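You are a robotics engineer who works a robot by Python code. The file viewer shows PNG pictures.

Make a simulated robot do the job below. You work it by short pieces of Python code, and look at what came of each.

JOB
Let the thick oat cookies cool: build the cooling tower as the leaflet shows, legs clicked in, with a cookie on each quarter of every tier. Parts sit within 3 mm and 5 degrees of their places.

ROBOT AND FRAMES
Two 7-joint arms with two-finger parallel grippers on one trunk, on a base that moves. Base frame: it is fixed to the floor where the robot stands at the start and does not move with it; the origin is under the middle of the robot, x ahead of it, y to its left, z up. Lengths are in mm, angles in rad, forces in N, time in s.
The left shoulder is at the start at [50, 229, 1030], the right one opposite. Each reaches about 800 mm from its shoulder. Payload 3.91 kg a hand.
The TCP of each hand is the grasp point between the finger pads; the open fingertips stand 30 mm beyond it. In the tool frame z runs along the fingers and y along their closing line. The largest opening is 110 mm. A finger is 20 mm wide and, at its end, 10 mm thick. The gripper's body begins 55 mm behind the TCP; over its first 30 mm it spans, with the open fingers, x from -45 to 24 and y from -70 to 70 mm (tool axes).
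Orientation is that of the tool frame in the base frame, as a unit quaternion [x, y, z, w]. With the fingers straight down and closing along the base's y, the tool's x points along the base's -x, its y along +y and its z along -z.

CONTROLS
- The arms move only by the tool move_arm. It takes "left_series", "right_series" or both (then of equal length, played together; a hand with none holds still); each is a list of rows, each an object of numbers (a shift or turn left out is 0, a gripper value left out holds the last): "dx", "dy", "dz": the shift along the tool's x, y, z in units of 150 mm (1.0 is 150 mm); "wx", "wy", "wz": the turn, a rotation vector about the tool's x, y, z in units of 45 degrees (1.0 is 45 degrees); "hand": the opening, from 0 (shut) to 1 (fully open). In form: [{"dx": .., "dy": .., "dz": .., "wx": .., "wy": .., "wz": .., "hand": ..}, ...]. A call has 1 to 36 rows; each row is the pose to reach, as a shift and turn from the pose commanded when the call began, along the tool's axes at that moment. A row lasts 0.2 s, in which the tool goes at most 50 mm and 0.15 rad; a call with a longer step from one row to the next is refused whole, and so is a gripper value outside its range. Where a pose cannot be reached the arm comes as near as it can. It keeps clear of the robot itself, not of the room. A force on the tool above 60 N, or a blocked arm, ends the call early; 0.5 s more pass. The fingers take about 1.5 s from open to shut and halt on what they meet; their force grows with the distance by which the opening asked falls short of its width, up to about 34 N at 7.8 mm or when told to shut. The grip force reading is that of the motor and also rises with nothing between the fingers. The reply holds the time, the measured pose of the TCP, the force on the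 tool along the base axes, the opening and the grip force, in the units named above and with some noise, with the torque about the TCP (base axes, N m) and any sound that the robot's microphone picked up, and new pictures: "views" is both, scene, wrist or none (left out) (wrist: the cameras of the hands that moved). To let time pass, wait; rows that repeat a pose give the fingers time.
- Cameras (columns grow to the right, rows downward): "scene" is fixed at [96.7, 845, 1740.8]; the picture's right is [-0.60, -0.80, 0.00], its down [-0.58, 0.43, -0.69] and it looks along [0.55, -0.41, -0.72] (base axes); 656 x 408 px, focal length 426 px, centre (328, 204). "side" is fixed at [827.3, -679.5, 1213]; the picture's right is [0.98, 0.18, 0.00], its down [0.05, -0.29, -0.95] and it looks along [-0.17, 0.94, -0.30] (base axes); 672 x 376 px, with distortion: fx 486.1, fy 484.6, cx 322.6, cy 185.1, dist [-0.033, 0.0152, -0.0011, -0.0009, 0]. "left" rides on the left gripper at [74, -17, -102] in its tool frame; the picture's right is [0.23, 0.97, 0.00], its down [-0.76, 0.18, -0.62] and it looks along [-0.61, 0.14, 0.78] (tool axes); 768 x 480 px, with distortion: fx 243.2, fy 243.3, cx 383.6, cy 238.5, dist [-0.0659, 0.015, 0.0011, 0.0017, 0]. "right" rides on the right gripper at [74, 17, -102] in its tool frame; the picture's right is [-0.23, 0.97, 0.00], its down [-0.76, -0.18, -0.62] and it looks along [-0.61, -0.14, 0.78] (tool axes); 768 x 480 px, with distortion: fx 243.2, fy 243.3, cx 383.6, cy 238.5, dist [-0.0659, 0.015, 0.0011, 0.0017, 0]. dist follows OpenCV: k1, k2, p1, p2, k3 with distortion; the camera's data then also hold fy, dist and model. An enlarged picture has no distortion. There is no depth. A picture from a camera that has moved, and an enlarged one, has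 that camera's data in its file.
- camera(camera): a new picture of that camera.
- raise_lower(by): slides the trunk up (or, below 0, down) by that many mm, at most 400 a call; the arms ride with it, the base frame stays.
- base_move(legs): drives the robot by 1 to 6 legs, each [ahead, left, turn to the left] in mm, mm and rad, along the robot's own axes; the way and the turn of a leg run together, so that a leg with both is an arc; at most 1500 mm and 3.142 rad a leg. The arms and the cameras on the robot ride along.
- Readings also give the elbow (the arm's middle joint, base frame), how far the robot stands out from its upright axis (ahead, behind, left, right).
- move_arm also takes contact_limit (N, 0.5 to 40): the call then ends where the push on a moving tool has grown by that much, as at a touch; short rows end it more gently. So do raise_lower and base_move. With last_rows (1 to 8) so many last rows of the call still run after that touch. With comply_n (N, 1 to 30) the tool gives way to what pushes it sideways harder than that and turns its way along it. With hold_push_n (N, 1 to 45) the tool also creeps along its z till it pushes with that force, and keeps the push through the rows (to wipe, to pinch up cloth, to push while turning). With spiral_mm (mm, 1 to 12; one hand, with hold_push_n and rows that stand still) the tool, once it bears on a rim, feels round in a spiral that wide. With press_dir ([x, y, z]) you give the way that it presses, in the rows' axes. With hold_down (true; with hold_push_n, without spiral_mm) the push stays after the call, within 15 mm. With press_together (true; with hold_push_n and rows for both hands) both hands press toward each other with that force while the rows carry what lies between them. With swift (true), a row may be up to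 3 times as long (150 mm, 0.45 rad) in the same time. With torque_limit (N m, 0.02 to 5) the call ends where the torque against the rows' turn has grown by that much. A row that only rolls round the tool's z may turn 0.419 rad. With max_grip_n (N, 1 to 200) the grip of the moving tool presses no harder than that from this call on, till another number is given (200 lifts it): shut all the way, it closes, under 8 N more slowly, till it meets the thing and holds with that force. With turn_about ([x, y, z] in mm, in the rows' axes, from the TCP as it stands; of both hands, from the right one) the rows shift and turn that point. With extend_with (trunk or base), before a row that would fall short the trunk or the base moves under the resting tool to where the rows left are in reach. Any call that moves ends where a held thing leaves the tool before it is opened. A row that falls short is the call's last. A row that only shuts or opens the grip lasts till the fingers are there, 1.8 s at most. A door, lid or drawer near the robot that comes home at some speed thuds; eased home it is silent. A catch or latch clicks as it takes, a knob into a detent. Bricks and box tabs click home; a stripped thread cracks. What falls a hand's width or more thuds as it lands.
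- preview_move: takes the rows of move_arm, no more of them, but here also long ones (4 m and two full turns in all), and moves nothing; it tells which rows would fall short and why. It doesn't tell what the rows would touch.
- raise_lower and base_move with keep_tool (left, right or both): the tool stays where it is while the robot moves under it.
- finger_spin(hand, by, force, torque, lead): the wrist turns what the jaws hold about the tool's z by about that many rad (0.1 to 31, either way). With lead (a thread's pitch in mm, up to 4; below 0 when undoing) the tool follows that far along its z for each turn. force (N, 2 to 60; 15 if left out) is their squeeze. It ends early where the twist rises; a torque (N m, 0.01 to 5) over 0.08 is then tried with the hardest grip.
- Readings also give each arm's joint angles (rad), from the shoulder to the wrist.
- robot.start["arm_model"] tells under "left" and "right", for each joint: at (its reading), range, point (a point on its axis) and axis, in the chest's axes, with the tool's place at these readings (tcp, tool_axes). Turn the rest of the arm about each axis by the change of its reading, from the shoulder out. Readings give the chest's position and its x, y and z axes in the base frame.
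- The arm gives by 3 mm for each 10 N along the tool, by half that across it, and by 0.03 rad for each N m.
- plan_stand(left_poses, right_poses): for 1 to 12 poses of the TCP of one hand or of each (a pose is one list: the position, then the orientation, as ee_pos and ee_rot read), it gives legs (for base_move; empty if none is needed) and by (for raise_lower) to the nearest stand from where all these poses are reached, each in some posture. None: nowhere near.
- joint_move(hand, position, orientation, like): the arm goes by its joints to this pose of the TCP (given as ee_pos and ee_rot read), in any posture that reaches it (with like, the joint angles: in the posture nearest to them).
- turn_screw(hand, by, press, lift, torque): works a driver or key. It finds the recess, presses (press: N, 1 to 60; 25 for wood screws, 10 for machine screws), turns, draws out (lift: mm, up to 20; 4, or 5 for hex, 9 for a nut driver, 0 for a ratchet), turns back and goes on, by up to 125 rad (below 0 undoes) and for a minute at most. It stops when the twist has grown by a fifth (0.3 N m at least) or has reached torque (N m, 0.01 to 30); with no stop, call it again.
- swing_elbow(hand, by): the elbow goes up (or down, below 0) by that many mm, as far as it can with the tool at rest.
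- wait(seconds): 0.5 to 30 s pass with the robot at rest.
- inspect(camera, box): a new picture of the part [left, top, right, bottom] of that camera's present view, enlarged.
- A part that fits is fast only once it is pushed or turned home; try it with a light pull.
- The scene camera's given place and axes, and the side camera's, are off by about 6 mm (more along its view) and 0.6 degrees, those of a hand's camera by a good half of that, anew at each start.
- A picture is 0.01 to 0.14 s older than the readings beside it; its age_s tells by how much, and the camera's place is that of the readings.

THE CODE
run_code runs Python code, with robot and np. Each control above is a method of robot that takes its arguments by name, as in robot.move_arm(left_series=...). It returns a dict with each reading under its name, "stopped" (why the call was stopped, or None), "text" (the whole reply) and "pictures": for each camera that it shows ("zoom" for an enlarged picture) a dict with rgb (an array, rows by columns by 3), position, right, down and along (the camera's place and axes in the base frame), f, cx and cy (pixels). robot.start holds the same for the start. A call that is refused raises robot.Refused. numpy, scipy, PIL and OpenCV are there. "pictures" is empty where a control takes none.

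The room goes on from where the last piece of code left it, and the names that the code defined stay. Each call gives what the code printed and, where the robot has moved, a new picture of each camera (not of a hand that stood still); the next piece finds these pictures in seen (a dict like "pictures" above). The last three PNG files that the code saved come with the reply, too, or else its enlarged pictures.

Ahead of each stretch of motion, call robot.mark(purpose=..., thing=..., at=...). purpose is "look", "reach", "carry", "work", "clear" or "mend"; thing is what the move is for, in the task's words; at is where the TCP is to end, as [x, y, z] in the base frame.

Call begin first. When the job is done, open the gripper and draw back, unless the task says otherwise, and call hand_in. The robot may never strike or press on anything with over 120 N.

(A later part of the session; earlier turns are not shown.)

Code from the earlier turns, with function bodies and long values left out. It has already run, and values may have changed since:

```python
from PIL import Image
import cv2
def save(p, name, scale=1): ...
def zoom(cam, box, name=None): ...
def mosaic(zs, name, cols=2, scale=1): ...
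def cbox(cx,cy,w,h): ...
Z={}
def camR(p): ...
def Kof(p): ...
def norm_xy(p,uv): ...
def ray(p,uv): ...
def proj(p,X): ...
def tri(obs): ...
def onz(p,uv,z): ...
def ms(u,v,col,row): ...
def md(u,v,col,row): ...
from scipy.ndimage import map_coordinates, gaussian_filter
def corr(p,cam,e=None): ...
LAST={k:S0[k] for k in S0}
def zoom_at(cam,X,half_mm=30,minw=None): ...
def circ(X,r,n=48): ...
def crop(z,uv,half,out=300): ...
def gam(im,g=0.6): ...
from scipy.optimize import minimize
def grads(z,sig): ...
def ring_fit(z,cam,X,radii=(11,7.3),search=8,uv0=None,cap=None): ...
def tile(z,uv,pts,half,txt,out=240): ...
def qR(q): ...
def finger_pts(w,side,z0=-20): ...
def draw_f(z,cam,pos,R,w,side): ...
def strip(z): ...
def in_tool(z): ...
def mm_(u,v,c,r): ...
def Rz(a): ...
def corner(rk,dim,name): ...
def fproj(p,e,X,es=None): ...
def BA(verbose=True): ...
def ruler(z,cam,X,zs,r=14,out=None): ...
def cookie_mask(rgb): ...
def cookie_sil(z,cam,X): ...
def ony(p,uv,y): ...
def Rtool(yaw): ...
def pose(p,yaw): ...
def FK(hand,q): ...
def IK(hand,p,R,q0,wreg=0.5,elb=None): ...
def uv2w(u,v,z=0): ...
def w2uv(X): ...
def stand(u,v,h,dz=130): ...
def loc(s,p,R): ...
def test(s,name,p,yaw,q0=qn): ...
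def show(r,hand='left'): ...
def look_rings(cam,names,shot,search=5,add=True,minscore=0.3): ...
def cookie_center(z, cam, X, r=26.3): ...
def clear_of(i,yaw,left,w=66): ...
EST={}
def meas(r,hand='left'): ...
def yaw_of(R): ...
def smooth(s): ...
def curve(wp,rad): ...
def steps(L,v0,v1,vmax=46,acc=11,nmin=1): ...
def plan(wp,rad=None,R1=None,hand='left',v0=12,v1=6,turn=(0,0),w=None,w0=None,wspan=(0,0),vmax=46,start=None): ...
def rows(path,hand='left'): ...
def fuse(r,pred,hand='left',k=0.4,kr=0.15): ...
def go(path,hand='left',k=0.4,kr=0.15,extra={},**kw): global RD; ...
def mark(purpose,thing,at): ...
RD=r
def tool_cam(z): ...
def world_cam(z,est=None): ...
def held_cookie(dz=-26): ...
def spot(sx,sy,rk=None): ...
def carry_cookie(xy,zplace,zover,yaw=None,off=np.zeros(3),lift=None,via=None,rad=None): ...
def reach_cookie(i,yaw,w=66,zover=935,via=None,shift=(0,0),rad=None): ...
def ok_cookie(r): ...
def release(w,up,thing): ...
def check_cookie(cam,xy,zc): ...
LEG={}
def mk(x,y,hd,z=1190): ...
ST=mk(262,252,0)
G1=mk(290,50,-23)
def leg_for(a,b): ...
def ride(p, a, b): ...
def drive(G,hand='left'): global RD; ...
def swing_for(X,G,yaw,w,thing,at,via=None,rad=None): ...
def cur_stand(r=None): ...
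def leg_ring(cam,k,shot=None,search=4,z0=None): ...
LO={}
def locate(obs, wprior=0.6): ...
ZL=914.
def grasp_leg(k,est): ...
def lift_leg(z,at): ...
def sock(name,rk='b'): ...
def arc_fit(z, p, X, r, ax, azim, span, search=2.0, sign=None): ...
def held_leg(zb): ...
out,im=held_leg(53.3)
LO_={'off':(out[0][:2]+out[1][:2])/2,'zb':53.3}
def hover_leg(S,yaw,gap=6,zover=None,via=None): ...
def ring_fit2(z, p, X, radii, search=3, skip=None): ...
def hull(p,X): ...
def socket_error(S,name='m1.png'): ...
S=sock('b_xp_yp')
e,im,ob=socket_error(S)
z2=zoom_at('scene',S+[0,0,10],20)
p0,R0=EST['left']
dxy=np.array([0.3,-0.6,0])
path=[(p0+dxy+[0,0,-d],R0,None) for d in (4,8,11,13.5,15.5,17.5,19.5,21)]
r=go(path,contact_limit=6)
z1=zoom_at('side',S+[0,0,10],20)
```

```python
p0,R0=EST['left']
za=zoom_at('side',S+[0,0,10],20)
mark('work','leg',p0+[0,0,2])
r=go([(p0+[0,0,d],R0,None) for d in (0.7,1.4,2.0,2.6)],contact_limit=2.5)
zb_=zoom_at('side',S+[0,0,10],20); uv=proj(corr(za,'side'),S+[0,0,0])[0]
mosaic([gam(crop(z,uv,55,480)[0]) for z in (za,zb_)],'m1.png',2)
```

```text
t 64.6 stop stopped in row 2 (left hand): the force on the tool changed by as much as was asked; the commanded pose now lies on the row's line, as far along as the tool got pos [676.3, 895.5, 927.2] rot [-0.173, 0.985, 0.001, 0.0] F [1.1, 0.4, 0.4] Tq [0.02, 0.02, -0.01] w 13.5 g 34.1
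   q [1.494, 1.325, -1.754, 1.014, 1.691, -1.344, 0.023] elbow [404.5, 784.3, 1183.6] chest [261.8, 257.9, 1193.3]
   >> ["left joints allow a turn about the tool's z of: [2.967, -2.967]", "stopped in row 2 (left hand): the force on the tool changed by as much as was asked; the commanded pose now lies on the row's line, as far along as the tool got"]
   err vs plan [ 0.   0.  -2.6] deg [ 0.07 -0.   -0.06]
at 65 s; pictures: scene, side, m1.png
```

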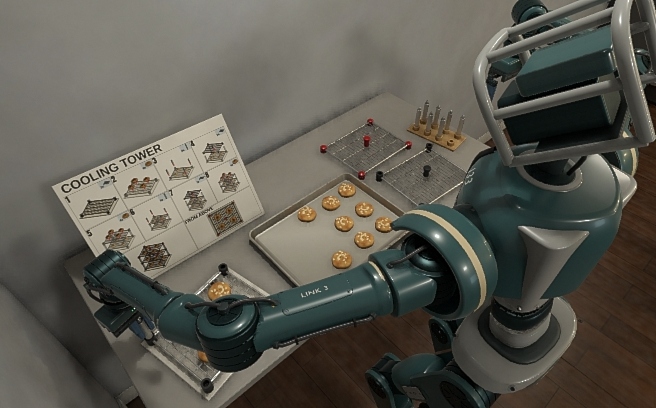

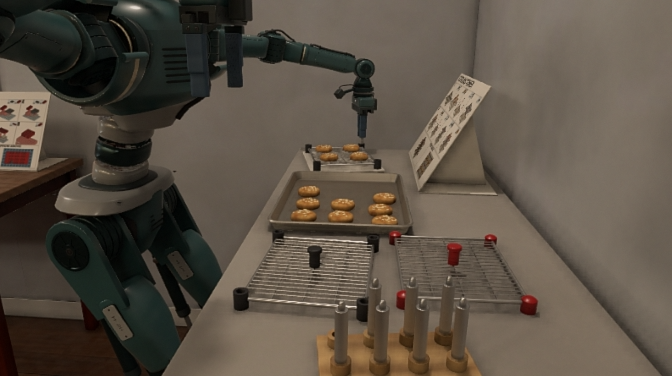

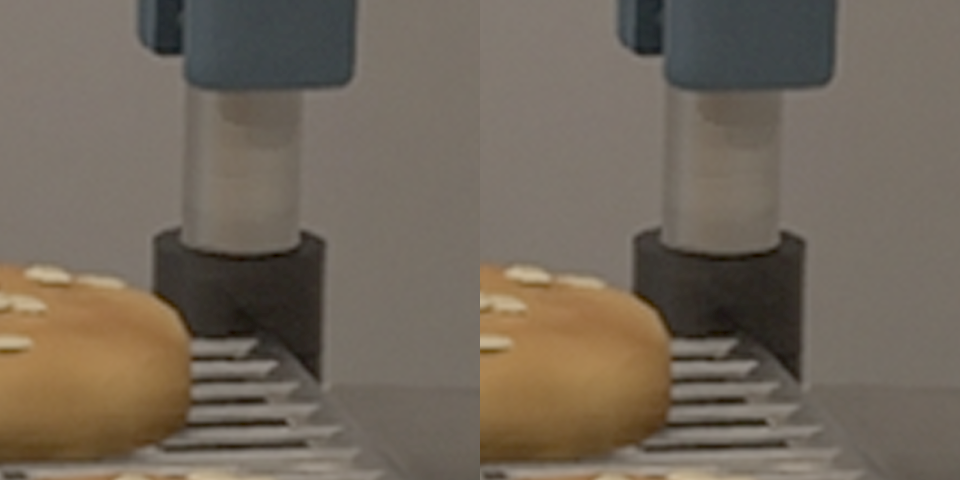

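```python
def fetch_leg(k,G,zsafe,others):
    p0=EST['left'][0]; X=np.r_[LEG[k][:2],983]; t=ride(X,G,cur_stand())
    via=[p0+(t-p0)*f for f in (0.15,0.6)]
    via[0][2]=zsafe+8; via[1][2]=zsafe+8
    r=swing_for(X,G,-5,34,'leg',np.r_[LEG[k][:2],ZL],via=via); assert not r['stopped']
    r=drive(G); assert not r['stopped']
    LAST['left']=robot.camera(camera='left')['pictures']['left']
    obs=[];tl=[]
    for kk in [k]+others:
        z,uv,t_=leg_ring('left',kk,z0=LEG[kk]+[0,0,.5]); obs.append((z,uv,LEG[kk]+[0,0,.5])); tl.append(t_)
    return locate(obs),tl
def clear_leg(z):
    p0,R0=EST['left']; t=np.r_[p0[:2],z]
    path=[(p0,R0,30)]+plan([t],v0=12,v1=20,w=30)
    mark('clear','leg',t); return go(path,k=0.2)
r=clear_leg(990)
est,tl=fetch_leg('a2',G1,990,['a1','b3'])
mosaic(tl,'m1.png',3)
```

```text
t 66.3 stop None pos [674.8, 894.4, 990.9] rot [-0.173, 0.985, 0.001, 0.0] F [0.3, 0.7, -0.1] Tq [0.01, -0.01, 0.03] w 29.8 g 0.0
   q [1.613, 1.361, -1.676, 1.065, 1.607, -1.52, 0.045] elbow [392.9, 786.8, 1195.1] chest [261.8, 257.8, 1193.3]
   >> ["left joints allow a turn about the tool's z of: [2.967, -2.967]"]
   err vs plan [-1.5 -1.1  0.9] deg [ 0.06 -0.   -0.05]
18 every row is in reach
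t 70.3 stop None pos [813.5, 266.3, 983.0] rot [-0.157, 0.988, 0.0, -0.001] F [-0.2, -0.2, -0.1] Tq [-0.01, 0.0, 0.0] w 33.6 g 0.1
   q [1.574, 0.096, -1.655, 1.047, 1.618, -1.501, 1.26] elbow [624.3, 499.4, 1194.5] chest [261.6, 258.4, 1195.6]
   >> ["left joints allow a turn about the tool's z of: [4.189, -1.745]"]
   err vs plan [ 0.94 -1.08  0.  ] deg [-0.02  0.11 -0.13]
t 72.8 stop None pos [806.1, -151.7, 983.7] rot [0.037, 0.999, -0.001, -0.001] F [0.1, 0.3, 0.0] Tq [-0.01, 0.02, 0.01] w 33.6 g 0.0
   q [1.574, 0.098, -1.655, 1.049, 1.618, -1.499, 1.262] elbow [716.9, 135.8, 1196.8] chest [293.4, 48.2, 1194.4]
   stand [ 293.4   48.2 1194.4] -22.09 wanted [290.  50.] -23.0
   err vs plan [-0.66  1.09  0.7 ] deg [-0.11  0.1  -0.13]
left a2 [-0.77  1.33] scale 1.013 score 0.77
left a1 [-1.34  1.42] scale 1.009 score 0.37
left b3 [-0.56  1.21] scale 0.995 score 0.67
   located [ 805.57 -152.35  984.4 ] shift from estimate [-0.73 -0.33  0.91] res [-0.01 -0.06 -0.21  0.4   0.05 -0.31] yaw -4.25 tilt [-0.05 -0.05]
at 73 s; pictures: scene, right, left, side, m1.png
```

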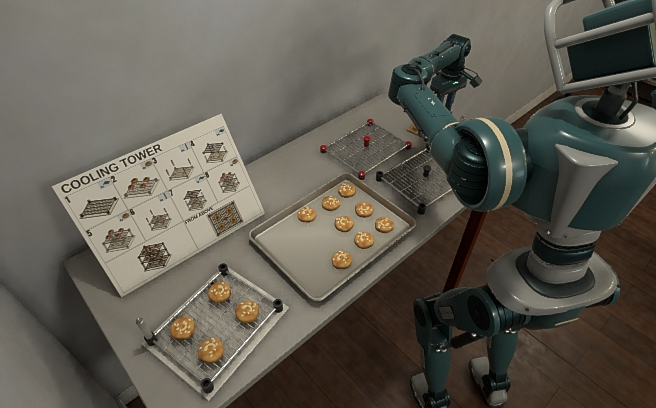

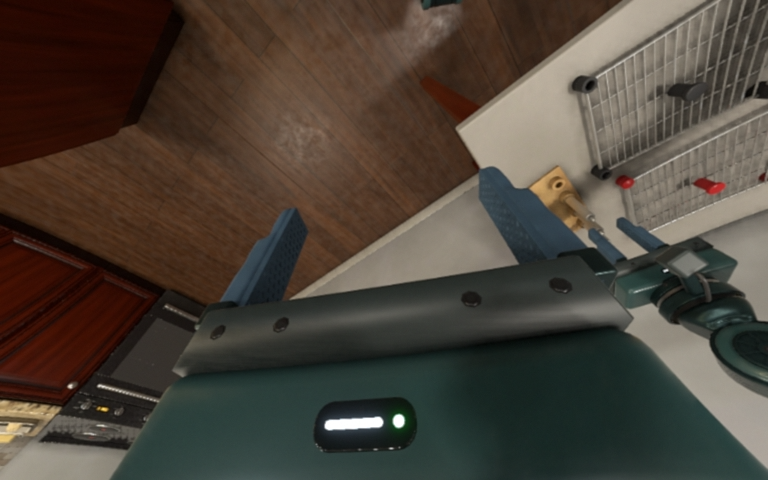

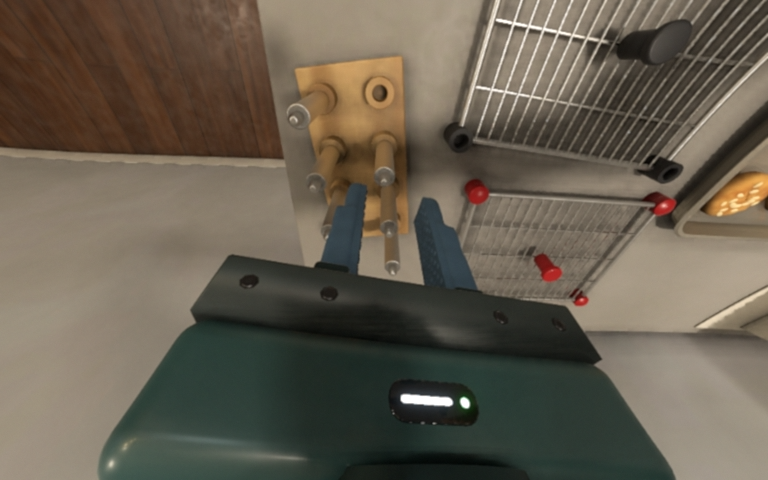

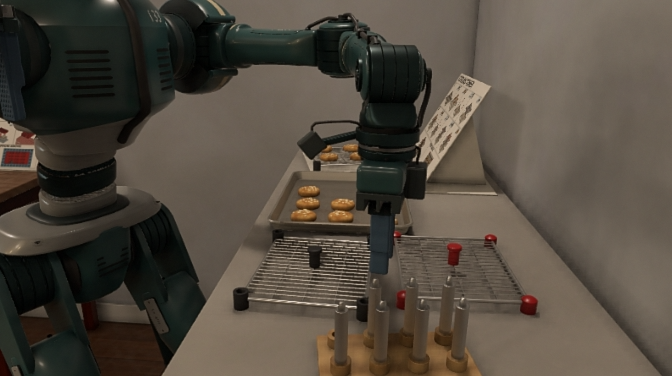

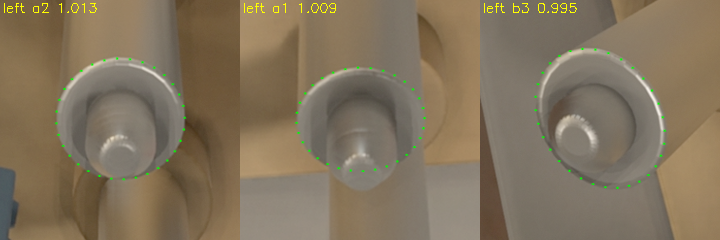

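```python
LAST.update(seen)
_=look_rings('scene',['b_xp_ym','b_xm_ym','b_xm_yp'],0,add=False)
def top_check(S,cams=('scene','side')):
    X=S+[0,0,64.]; obs=[];tl=[]
    for cam in cams:
        z=zoom_at(cam,X,20); uv,s,sc_,pts=ring_fit(z,cam,X,(7.4,),search=2.5); p=corr(z,cam); d=np.dot(X-p['position'],p['along'])
        obs.append((p,uv)); tl.append(tile(z,uv,pts,16*z['f']/d,cam)); print('   top',cam,'px off (mm)',(uv-proj(p,X)[0])*d/z['f'])
    return tl
tl=top_check(sock('b_xp_yp'),('scene',))
def leg_for(a,b):
    th=b['h']-a['h']; d=Rz(-a['h'])@(b['c']-a['c']); v=Rz(-th/2)@d/np.sinc(th/2/np.pi)
    return [float(v[0]),float(v[1]),float(th*1.035)]
def take_leg(k,est,S,zlift):
    r=grasp_leg(k,est); assert not r['stopped'] and 12<r['left_width']<15.5 and np.linalg.norm(r['left_wrist_force'])<8
    zb=(EST['left'][0][2]+r['left_ee_pos'][2])/2-861.5
    r=lift_leg(zlift,S+[0,0,53]); assert not r['stopped'] and 12<r['left_width']<15.5
    out,im=held_leg(zb); LO_.update(off=(out[0][:2]*2+out[1][:2])/3,zb=zb); print('   in hand',LO_)
    r=drive(ST); assert not r['stopped']
    return im[:,200:570]
S=sock('b_xm_yp')
im0=take_leg('a2',est,S,1020)
r=hover_leg(S,25)
e,im,ob=socket_error(S)
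def side_view(S,dz=10):
    z1=zoom_at('side',S+[0,0,dz],20); return gam(crop(z1,proj(corr(z1,'side'),S+[0,0,dz])[0],55,480)[0])
mosaic([im0,im[:,150:620],side_view(S)]+tl,'m1.png',4)
```

```text
scene b_xp_ym offset on plane [-0.06 -0.05] scale 1.001 score 0.93
scene b_xm_ym offset on plane [ 0.06 -0.01] scale 1.004 score 0.90
scene b_xm_yp offset on plane [0.07 0.03] scale 1.009 score 0.80
   top scene px off (mm) [-1.06 -1.37]
t 74.8 stop None pos [800.7, -157.8, 912.0] rot [0.038, 0.999, 0.0, -0.001] F [-0.1, 0.6, 0.2] Tq [0.02, -0.02, 0.01] w 13.6 g 34.0
   q [1.447, 0.058, -1.688, 0.983, 1.538, -1.4, 1.248] elbow [707.8, 124.9, 1152.6] chest [293.0, 47.9, 1195.4]
   >> ["left joints allow a turn about the tool's z of: [4.189, -1.745]"]
   err vs plan [ 0.67  0.26 -2.  ] deg [ 0.    0.11 -0.11]
t 76.4 stop None pos [800.0, -156.5, 1019.8] rot [0.037, 0.999, 0.0, -0.001] F [0.8, 0.4, 0.5] Tq [-0.01, 0.01, -0.02] w 13.6 g 33.7
   q [1.63, 0.086, -1.613, 1.049, 1.642, -1.569, 1.274] elbow [716.1, 127.6, 1210.9] chest [292.5, 47.0, 1191.2]
   >> ["left joints allow a turn about the tool's z of: [4.189, -1.745]"]
   err vs plan [-0.3   1.46 -0.2 ] deg [0.   0.1  0.02]
   leg body end [ 2.12  1.36 51.1 ] score 0.33
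   leg peg end [ 2.37 -0.32 62.4 ] score 1.85
   leg top [  2.83   0.85 -12.9 ] score 1.11
   in hand {'off': array([2.2, 0.8]), 'zb': np.float64(51.10000000000002)}
t 79.0 stop None pos [808.6, 260.7, 1019.1] rot [-0.16, 0.987, 0.0, -0.001] F [0.1, 0.0, 0.5] Tq [-0.04, 0.01, 0.0] w 13.6 g 34.1
   q [1.63, 0.086, -1.613, 1.047, 1.642, -1.569, 1.272] elbow [618.3, 493.3, 1210.7] chest [260.4, 255.4, 1192.0]
   stand [ 260.4  255.4 1192. ] 0.49 wanted [262. 252.] 0.0
   err vs plan [ 0.88 -0.92 -0.84] deg [-0.01  0.08  0.08]
19 every row is in reach
t 83.2 stop None pos [510.2, 842.6, 941.6] rot [-0.216, 0.977, 0.001, -0.001] F [-1.6, 1.1, 3.1] Tq [0.06, 0.15, -0.02] w 13.6 g 34.4
   q [1.518, 1.913, -1.705, 1.785, 1.545, -1.389, 0.3] elbow [221.8, 779.7, 1186.4] chest [259.9, 254.1, 1184.2]
   >> ["left joints allow a turn about the tool's z of: [3.316, -2.618]"]
   err vs plan [0.17 1.04 0.62] deg [ 0.09  0.14 -0.07]
   socket - peg [ 0.92 -0.48 -6.25] score 1.53 n 125
at 83 s; pictures: scene, right, left, side, m1.png
```

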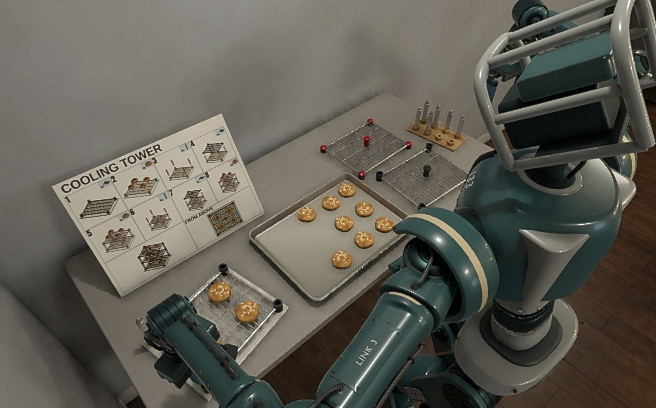

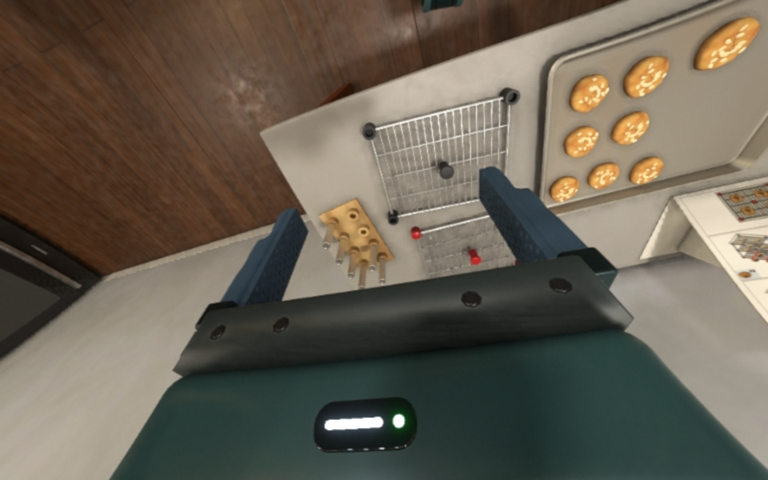

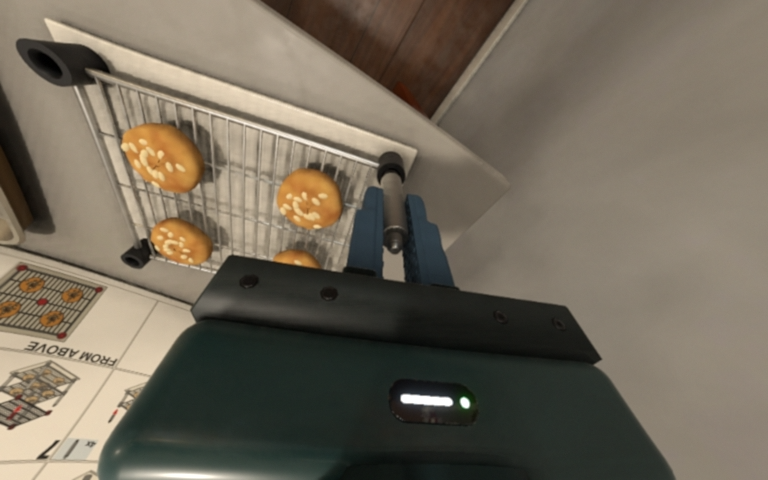

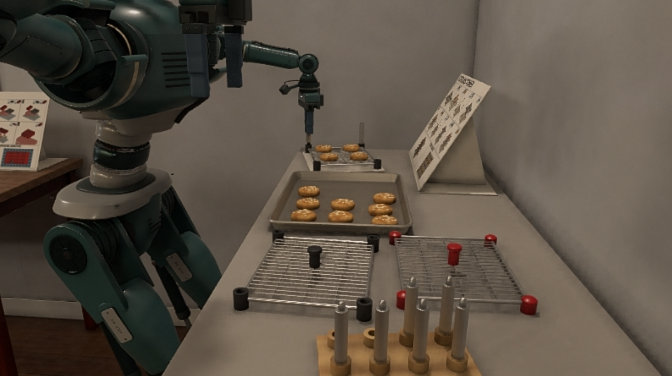

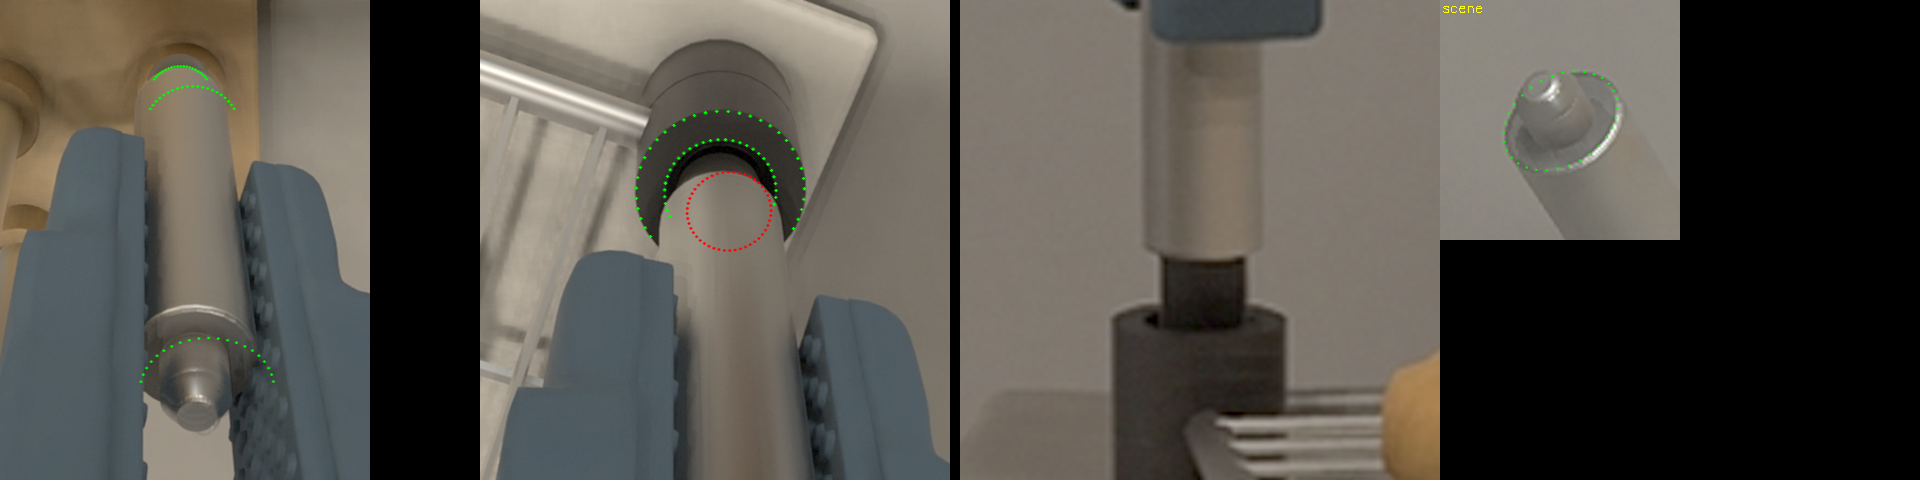

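```python
LAST.update(seen)
tl=[]
for k in ('b3','a1','a0','b0','b1'):
    z,uv,t_=leg_ring('side',k,z0=LEG[k]); tl.append(t_)
    if ('side',k) in LO: print('   before',(onz(corr(LO['side',k][0],'side'),LO['side',k][1],926.3)-LEG[k])[:2])
for zb in (57,59,61):
    print(zb); out,im=held_leg(zb)
z=zoom('side',cbox(400,322,190,106))
mosaic([gam(z['rgb']),gam(Z['d_legs']['rgb'])],'m1.png',2); Image.fromarray(im).save('m2.png')
```

```text
side b3 [-0.21  0.03] scale 0.986 score 0.67
   before [0.17 0.8 ]
side a1 [-0.01  2.08] scale 0.991 score 0.48
   before [0.32 1.84]
side a0 [-0.12  2.42] scale 1.011 score 0.45
   before [-0.01  2.45]
side b0 [0.24 2.53] scale 1.009 score 0.43
   before [-0.02  0.68]
side b1 [-0.08  0.18] scale 0.989 score 0.53
57
   leg body end [ 2.25 -0.44 57.  ] score 3.22
   leg peg end [-0.03  0.4  68.3 ] score 2.40
   leg top [ 1.83  0.28 -7.  ] score 1.74
59
   leg body end [ 1.42 -0.17 59.  ] score 3.22
   leg peg end [-0.93  0.5  70.3 ] score 2.38
   leg top [ 1.18  0.13 -5.  ] score 2.00
61
   leg body end [ 0.55  0.08 61.  ] score 3.21
   leg peg end [ 0.41  0.12 72.3 ] score 2.36
   leg top [-0.24  0.59 -3.  ] score 2.01
at 83 s; pictures: m1.png, m2.png
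```

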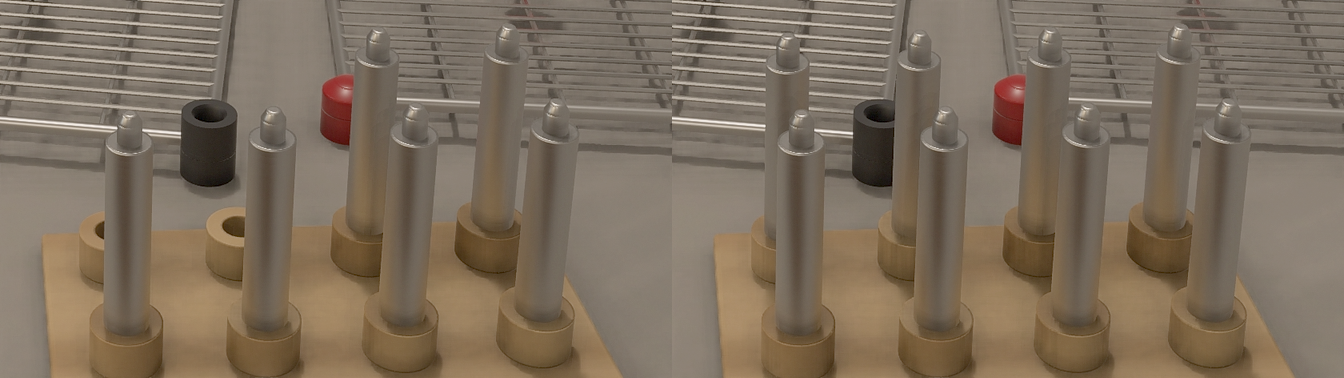

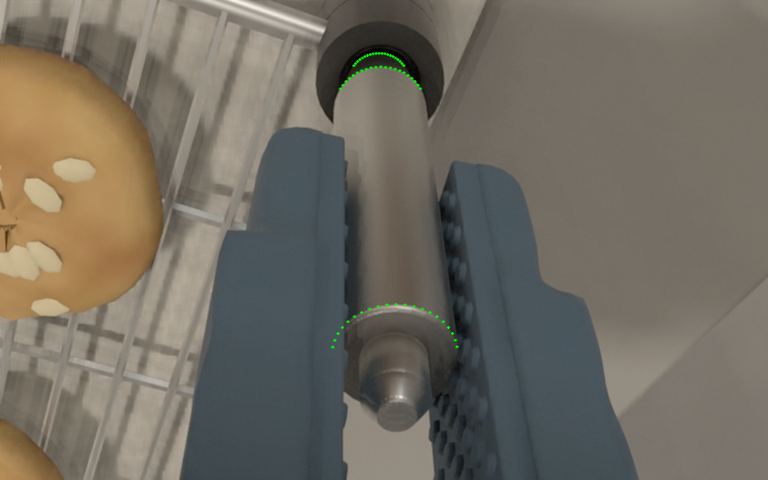

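```python
LO_.update(off=np.array([0.7,0.0]),zb=60.5)
p0,R0=EST['left']; dxy=np.array([-0.7,0.4,0])
path=[(p0+dxy+[0,0,-d],R0,None) for d in (1,3.5,6,8,10,12,14)]
mark('work','leg',p0+dxy-[0,0,8.5])
r=go(path,contact_limit=9); print('went down',p0[2]-r['left_ee_pos'][2])
mosaic([side_view(S)],'m1.png',1)
```

```text
t 85.2 stop stopped in row 7 (left hand): the force on the tool changed by as much as was asked; the commanded pose now lies on the row's line, as far along as the tool got pos [510.0, 841.9, 932.3] rot [-0.215, 0.977, 0.001, -0.002] F [-2.1, 2.2, 1.1] Tq [-0.18, 0.07, 0.01] w 13.6 g 33.5
   q [1.504, 1.906, -1.724, 1.778, 1.546, -1.36, 0.3] elbow [223.1, 784.8, 1185.0] chest [259.9, 254.3, 1184.1]
   >> ["left joints allow a turn about the tool's z of: [3.316, -2.618]", 'heard: snap', "stopped in row 7 (left hand): the force on the tool changed by as much as was asked; the commanded pose now lies on the row's line, as far along as the tool got"]
   err vs plan [ 0.6  -0.48  5.07] deg [ 0.05  0.23 -0.17]
went down 8.929189949545844
at 85 s; pictures: scene, left, side, m1.png
```

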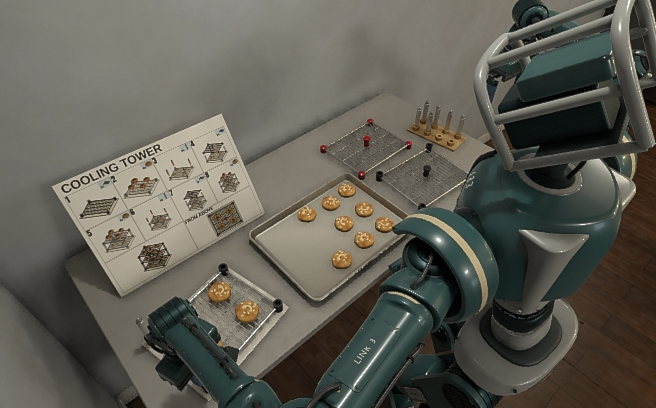

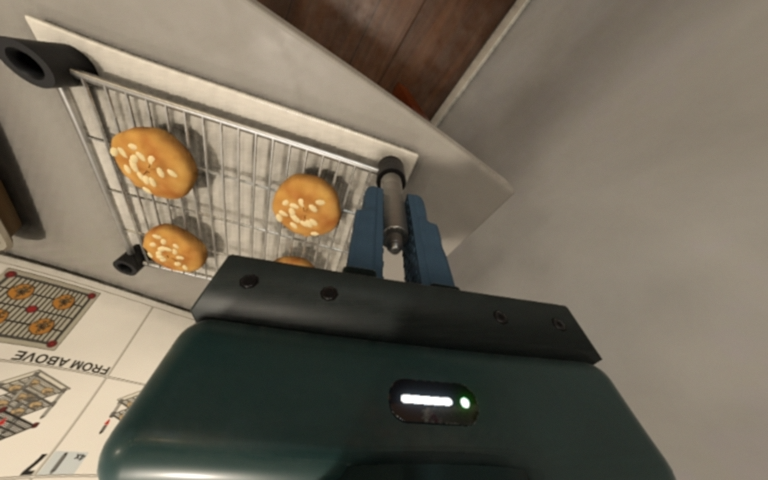

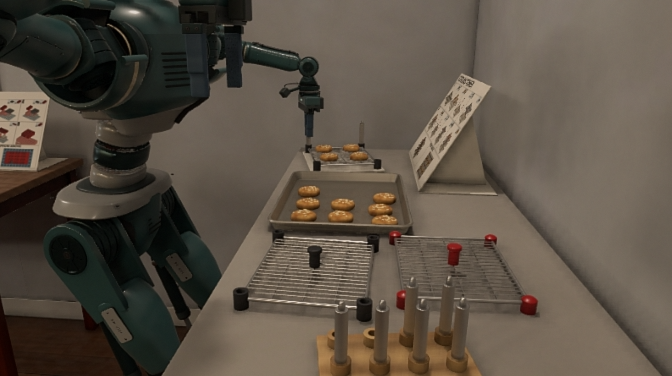

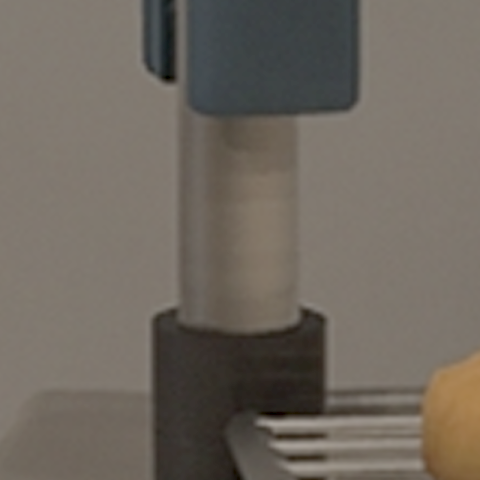

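```python
G15=mk(295,20,-25)
r=clear_leg(992)
est,tl=fetch_leg('b3',G15,992,['b2','a1'])
LAST['scene']=robot.camera(camera='scene')['pictures']['scene']
_=look_rings('scene',['b_xp_ym','b_xm_ym'],0,add=False)
r=grasp_leg('b3',est)
out,im1=held_leg(52.5)
LAST['side']=robot.camera(camera='side')['pictures']['side']
z=zoom_at('side',np.r_[LEG['b3'][:2],885],30)
mosaic([im1,ruler(z,'side',LEG['b3'],range(850,920,2),14)],'m1.png',2)
```

```text
t 87.0 stop None pos [510.1, 841.4, 992.2] rot [-0.215, 0.977, 0.001, -0.002] F [-1.1, -0.5, 0.2] Tq [-0.01, -0.03, 0.02] w 29.8 g 0.1
   q [1.522, 1.93, -1.548, 1.799, 1.581, -1.548, 0.295] elbow [212.9, 779.3, 1190.3] chest [260.1, 254.2, 1184.2]
   >> ["left joints allow a turn about the tool's z of: [3.316, -2.618]"]
   err vs plan [ 0.1 -0.5  0.2] deg [ 0.04  0.19 -0.14]
18 every row is in reach
t 91.0 stop None pos [788.8, 244.7, 982.7] rot [-0.18, 0.984, -0.001, 0.0] F [0.0, 0.5, 0.2] Tq [0.0, 0.0, 0.02] w 33.9 g 0.0
   q [1.543, 0.082, -1.566, 1.127, 1.545, -1.56, 1.398] elbow [619.4, 493.8, 1177.9] chest [260.1, 254.1, 1184.3]
   >> ["left joints allow a turn about the tool's z of: [4.363, -1.571]"]
   err vs plan [-0.08  0.81 -0.3 ] deg [-0.11 -0.02  0.24]
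t 93.8 stop None pos [763.7, -223.3, 983.1] rot [0.046, 0.999, -0.002, 0.0] F [-0.7, -0.8, 0.3] Tq [0.03, 0.07, 0.03] w 33.9 g 0.0
   q [1.543, 0.086, -1.566, 1.131, 1.545, -1.559, 1.4] elbow [721.2, 76.0, 1177.7] chest [292.9, 18.4, 1185.9]
   stand [ 292.9   18.4 1185.9] -25.52 wanted [295.  20.] -25.0
   err vs plan [-0.02 -0.85  0.19] deg [-0.21  0.01  0.21]
left b3 [0.05 0.14] scale 1.017 score 0.57
left b2 [-0.54  0.44] scale 1.009 score 0.53
left a1 [1.24 2.74] scale 0.997 score 0.07
   located [ 763.9  -223.11  982.14] shift from estimate [ 0.19 -0.07 -0.9 ] res [ 0.52 -0.1   0.29  0.67 -0.88 -0.66] yaw -5.4 tilt [-0.06 -0.19]
scene b_xp_ym offset on plane [-0.06 -0.06] scale 1.001 score 0.92
scene b_xm_ym offset on plane [ 0.06 -0.02] scale 1.005 score 0.89
t 95.9 stop None pos [766.7, -216.3, 914.4] rot [0.046, 0.999, -0.002, 0.0] F [0.6, 1.2, 0.4] Tq [0.03, -0.02, 0.0] w 13.8 g 34.5
   q [1.424, 0.091, -1.606, 1.107, 1.461, -1.459, 1.377] elbow [714.1, 77.8, 1139.5] chest [293.1, 18.4, 1185.9]
   >> ["left joints allow a turn about the tool's z of: [4.363, -1.571]"]
   err vs plan [-1.16  0.59  0.4 ] deg [-0.23  0.01  0.13]
   leg body end [-1.15  0.19 52.5 ] score 1.43
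   leg peg end [ 1.28 -2.18 63.8 ] score 0.91
   leg top [ -1.46   0.38 -11.5 ] score 1.70
at 96 s; pictures: scene, right, left, side, m1.png
```

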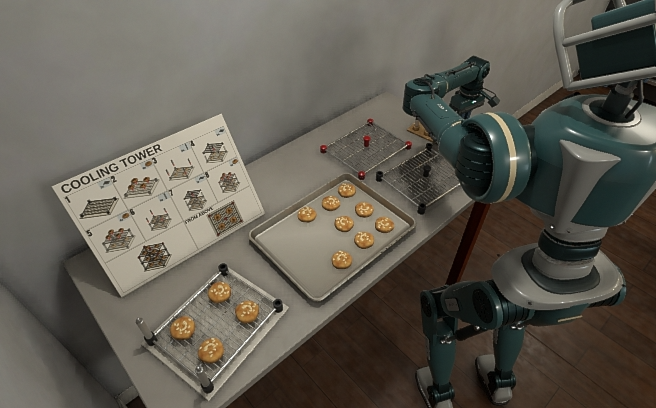

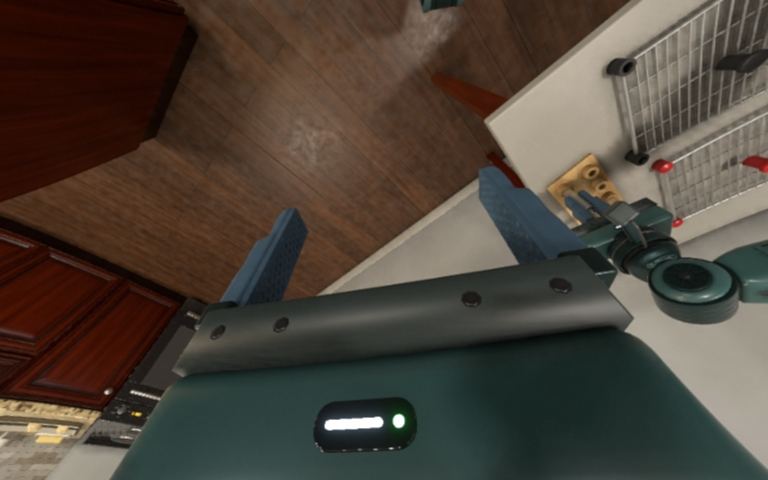

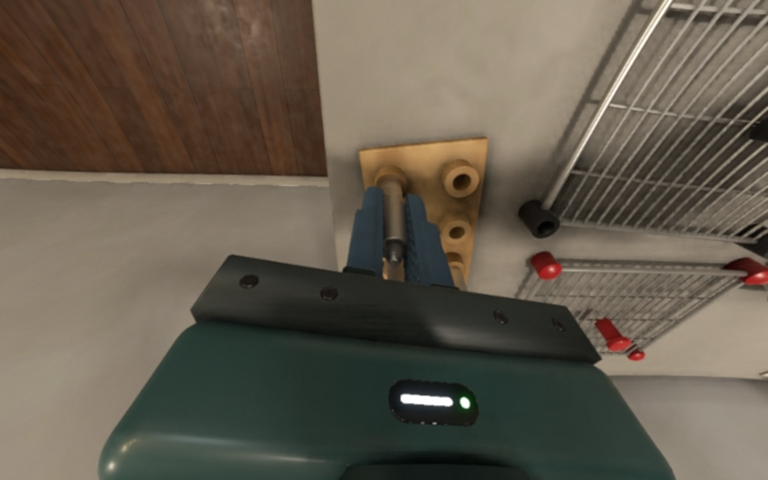

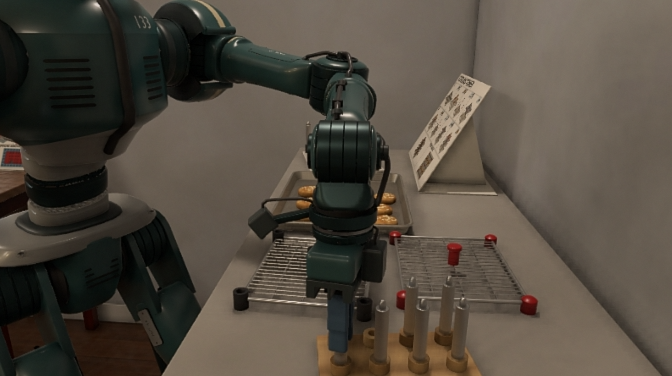

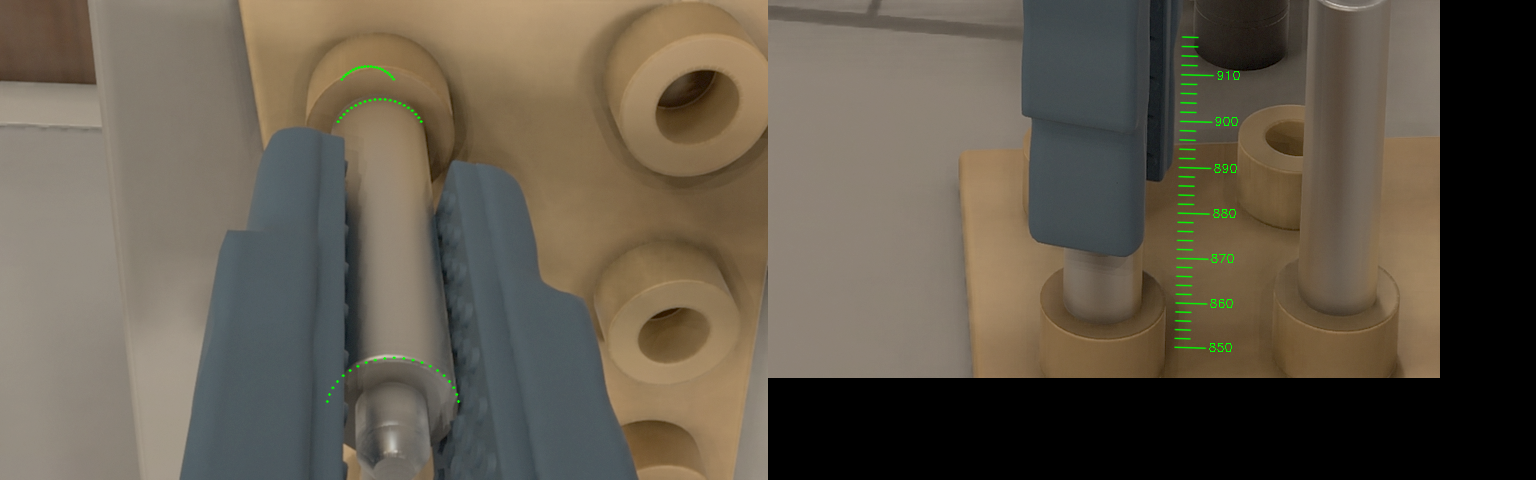

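```python
def lift_leg(z,at):
    p0,R0=EST['left']; slow=[(p0+[0,0,d],R0,None) for d in (3,8,15)]
    path=slow+plan([np.r_[p0[:2],z]],v0=16,v1=16,vmax=42,start=slow[-1][:2])
    mark('carry','leg',at); return go(path,k=0.3)
def leg_seat():
    LAST['side']=robot.camera(camera='side')['pictures']['side']
    p,R=EST['left']; p=(p+np.array(RD['left_ee_pos']))/2
    z=zoom_at('side',p-[0,0,50],28); pc=corr(z,'side'); az=pc['position']-p; best=None
    for zb in np.arange(48,68,2.5):
        X=p-[0,0,zb]; uv,q,s=arc_fit(z,pc,X,7.5,[0,0,1],az,62,search=1.6)
        uv2,q2,s2=arc_fit(z,pc,X-[0,0,11.3],5.0,[0,0,1],az,55,search=1.6)
        if best is None or s+s2>best[0]: best=(s+s2,uv,q,q2)
    Xs=ony(pc,best[1],p[1]); zb=p[2]-Xs[2]; im=gam(z['rgb']).copy()
    for u in np.vstack(best[2:])[::3]: cv2.circle(im,tuple((u*8).astype(int)),6,(0,255,0),-1,cv2.LINE_AA,3)
    print('   side view: zb %.1f, x offset %.1f, score %.2f'%(zb,Xs[0]-p[0],best[0]))
    out,im2=held_leg(zb)
    return zb,out,[im[:,200:470],im2[:,250:520]]
S=sock('b_xp_ym')
r=lift_leg(1024,S+[0,0,53])
zb,out,tl=leg_seat(); mosaic(tl,'m1.png',2,1.5)
```

```text
t 97.9 stop None pos [766.0, -216.3, 1026.4] rot [0.046, 0.999, -0.002, 0.0] F [-0.1, 0.0, 0.9] Tq [-0.02, 0.03, -0.01] w 13.8 g 33.9
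   q [1.583, 0.108, -1.499, 1.155, 1.553, -1.641, 1.4] elbow [721.2, 80.5, 1192.8] chest [291.9, 17.4, 1188.0]
   >> ["left joints allow a turn about the tool's z of: [4.363, -1.571]"]
   err vs plan [-1.4   0.36  2.4 ] deg [-0.19  0.01  0.11]
   side view: zb 53.2, x offset -0.1, score 5.96
   leg body end [-0.65 -0.11 53.15] score 2.26
   leg peg end [-0.75 -0.14 64.45] score 1.62
   leg top [ -1.51   0.19 -10.85] score 1.97
at 98 s; pictures: scene, left, side, m1.png
```

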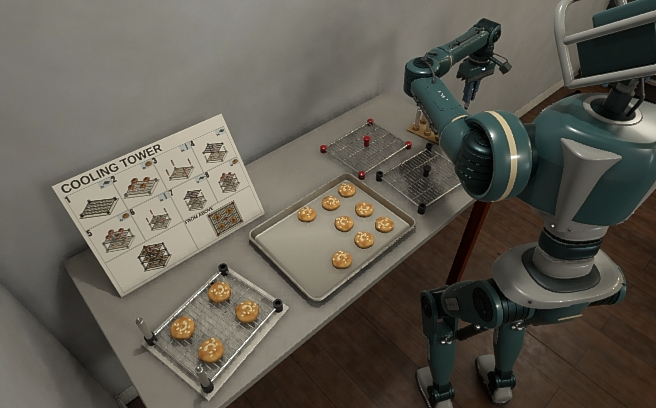

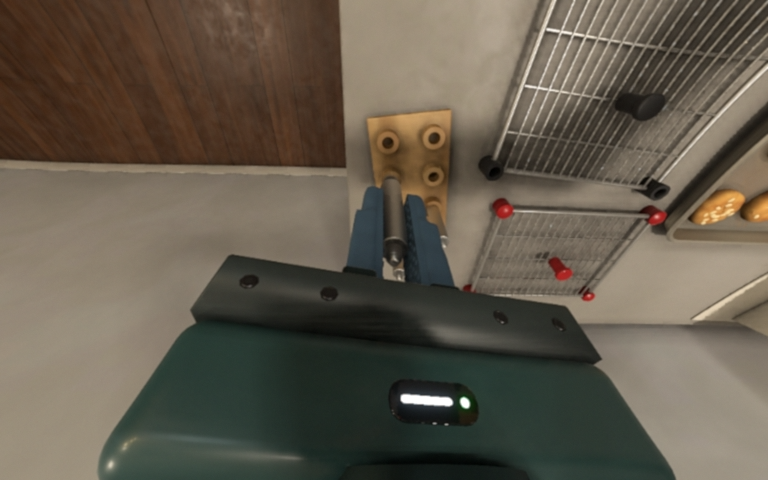

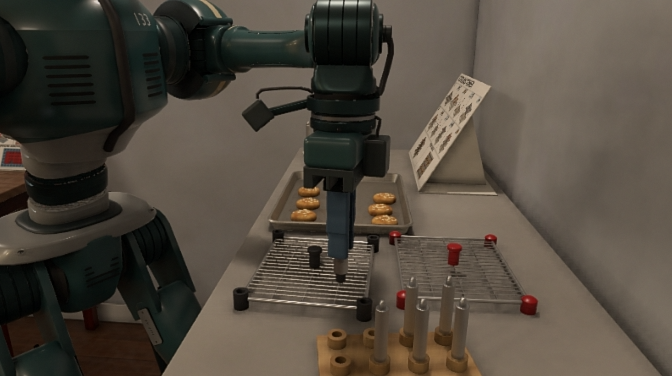

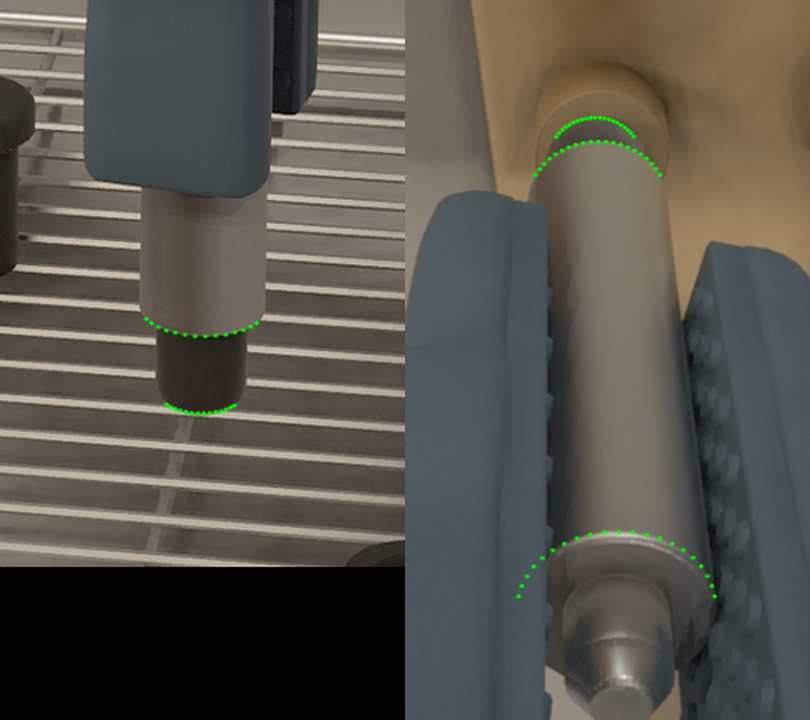

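```python
def insert_leg(e,limit=9):
    p0,R0=EST['left']; dxy=np.r_[e[:2]*0.85,0]; D=-e[2]+11.4
    ds=[min(3.5,D-12),D-9.5,D-6,D-3,D-0.5,D+2,D+4.5,D+7]
    mark('work','leg',p0+dxy-[0,0,D])
    r=go([(p0+dxy+[0,0,-d],R0,None) for d in ds],contact_limit=limit)
    print('went down %.1f of %.1f'%(p0[2]-r['left_ee_pos'][2],D),'SNAP' if 'snap' in r['text'] else 'no snap'); return r
def bring_leg(S,yaw,zover=None,via=None):
    r=drive(ST); assert not r['stopped']
    r=hover_leg(S,yaw,gap=6,zover=zover,via=via); assert not r['stopped'] and np.linalg.norm(r['left_wrist_force'])<2.5
    out,im0=held_leg(LO_['zb']); assert np.abs(out[0][:2]-LO_['off']).max()<0.8
    e,im,ob=socket_error(S); tl=[im[:,150:620],side_view(S)]; mosaic(tl,'m1.png',2)
    assert np.abs(e[:2]).max()<2.6
    r=insert_leg(e); tl.append(side_view(S)); mosaic(tl,'m1.png',3); return r
LO_.update(off=out[0][:2],zb=zb)
r=bring_leg(S,20)
```

```text
t 100.3 stop None pos [788.6, 250.3, 1026.4] rot [-0.184, 0.983, -0.002, 0.001] F [-0.4, 0.5, 0.1] Tq [-0.02, 0.0, -0.01] w 13.8 g 33.6
   q [1.583, 0.108, -1.497, 1.155, 1.552, -1.639, 1.4] elbow [616.4, 498.6, 1192.1] chest [260.8, 249.6, 1189.4]
   stand [ 260.8  249.6 1189.4] 0.83 wanted [262. 252.] 0.0
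   err vs plan [-1.76 -0.62  1.68] deg [-0.15 -0.13  0.21]
15 every row is in reach
t 104.4 stop None pos [743.1, 681.7, 940.9] rot [-0.174, 0.985, 0.0, 0.0] F [0.1, -0.2, -0.1] Tq [0.01, 0.01, 0.0] w 13.8 g 33.7
   q [1.346, 1.129, -1.454, 1.445, 1.489, -1.471, 0.651] elbow [452.0, 751.6, 1164.9] chest [260.2, 249.4, 1192.6]
   >> ["left joints allow a turn about the tool's z of: [3.665, -2.269]"]
   err vs plan [-0.63 -0.57 -2.13] deg [0.   0.   0.04]
   leg body end [-0.59 -0.12 53.15] score 2.89
   leg peg end [-0.54 -0.11 64.45] score 3.32
   leg top [ -1.96   0.4  -10.85] score 1.87
   socket - peg [ 1.7   0.56 -5.15] score 0.99 n 121
t 106.5 stop stopped in row 8 (left hand): the force on the tool changed by as much as was asked; the commanded pose now lies on the row's line, as far along as the tool got pos [744.0, 682.4, 926.0] rot [-0.173, 0.985, -0.002, 0.001] F [-0.1, -2.1, 1.6] Tq [0.08, 0.08, 0.04] w 13.8 g 33.8
   q [1.314, 1.117, -1.456, 1.426, 1.48, -1.438, 0.642] elbow [453.3, 750.0, 1155.5] chest [259.9, 248.9, 1192.5]
   >> ["left joints allow a turn about the tool's z of: [3.665, -2.269]", 'heard: snap', "stopped in row 8 (left hand): the force on the tool changed by as much as was asked; the commanded pose now lies on the row's line, as far along as the tool got"]
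   err vs plan [-0.92 -0.12  7.37] deg [-0.21 -0.15 -0.08]
went down 16.2 of 16.5 SNAP
at 107 s; pictures: scene, right, left, side, m1.png
```

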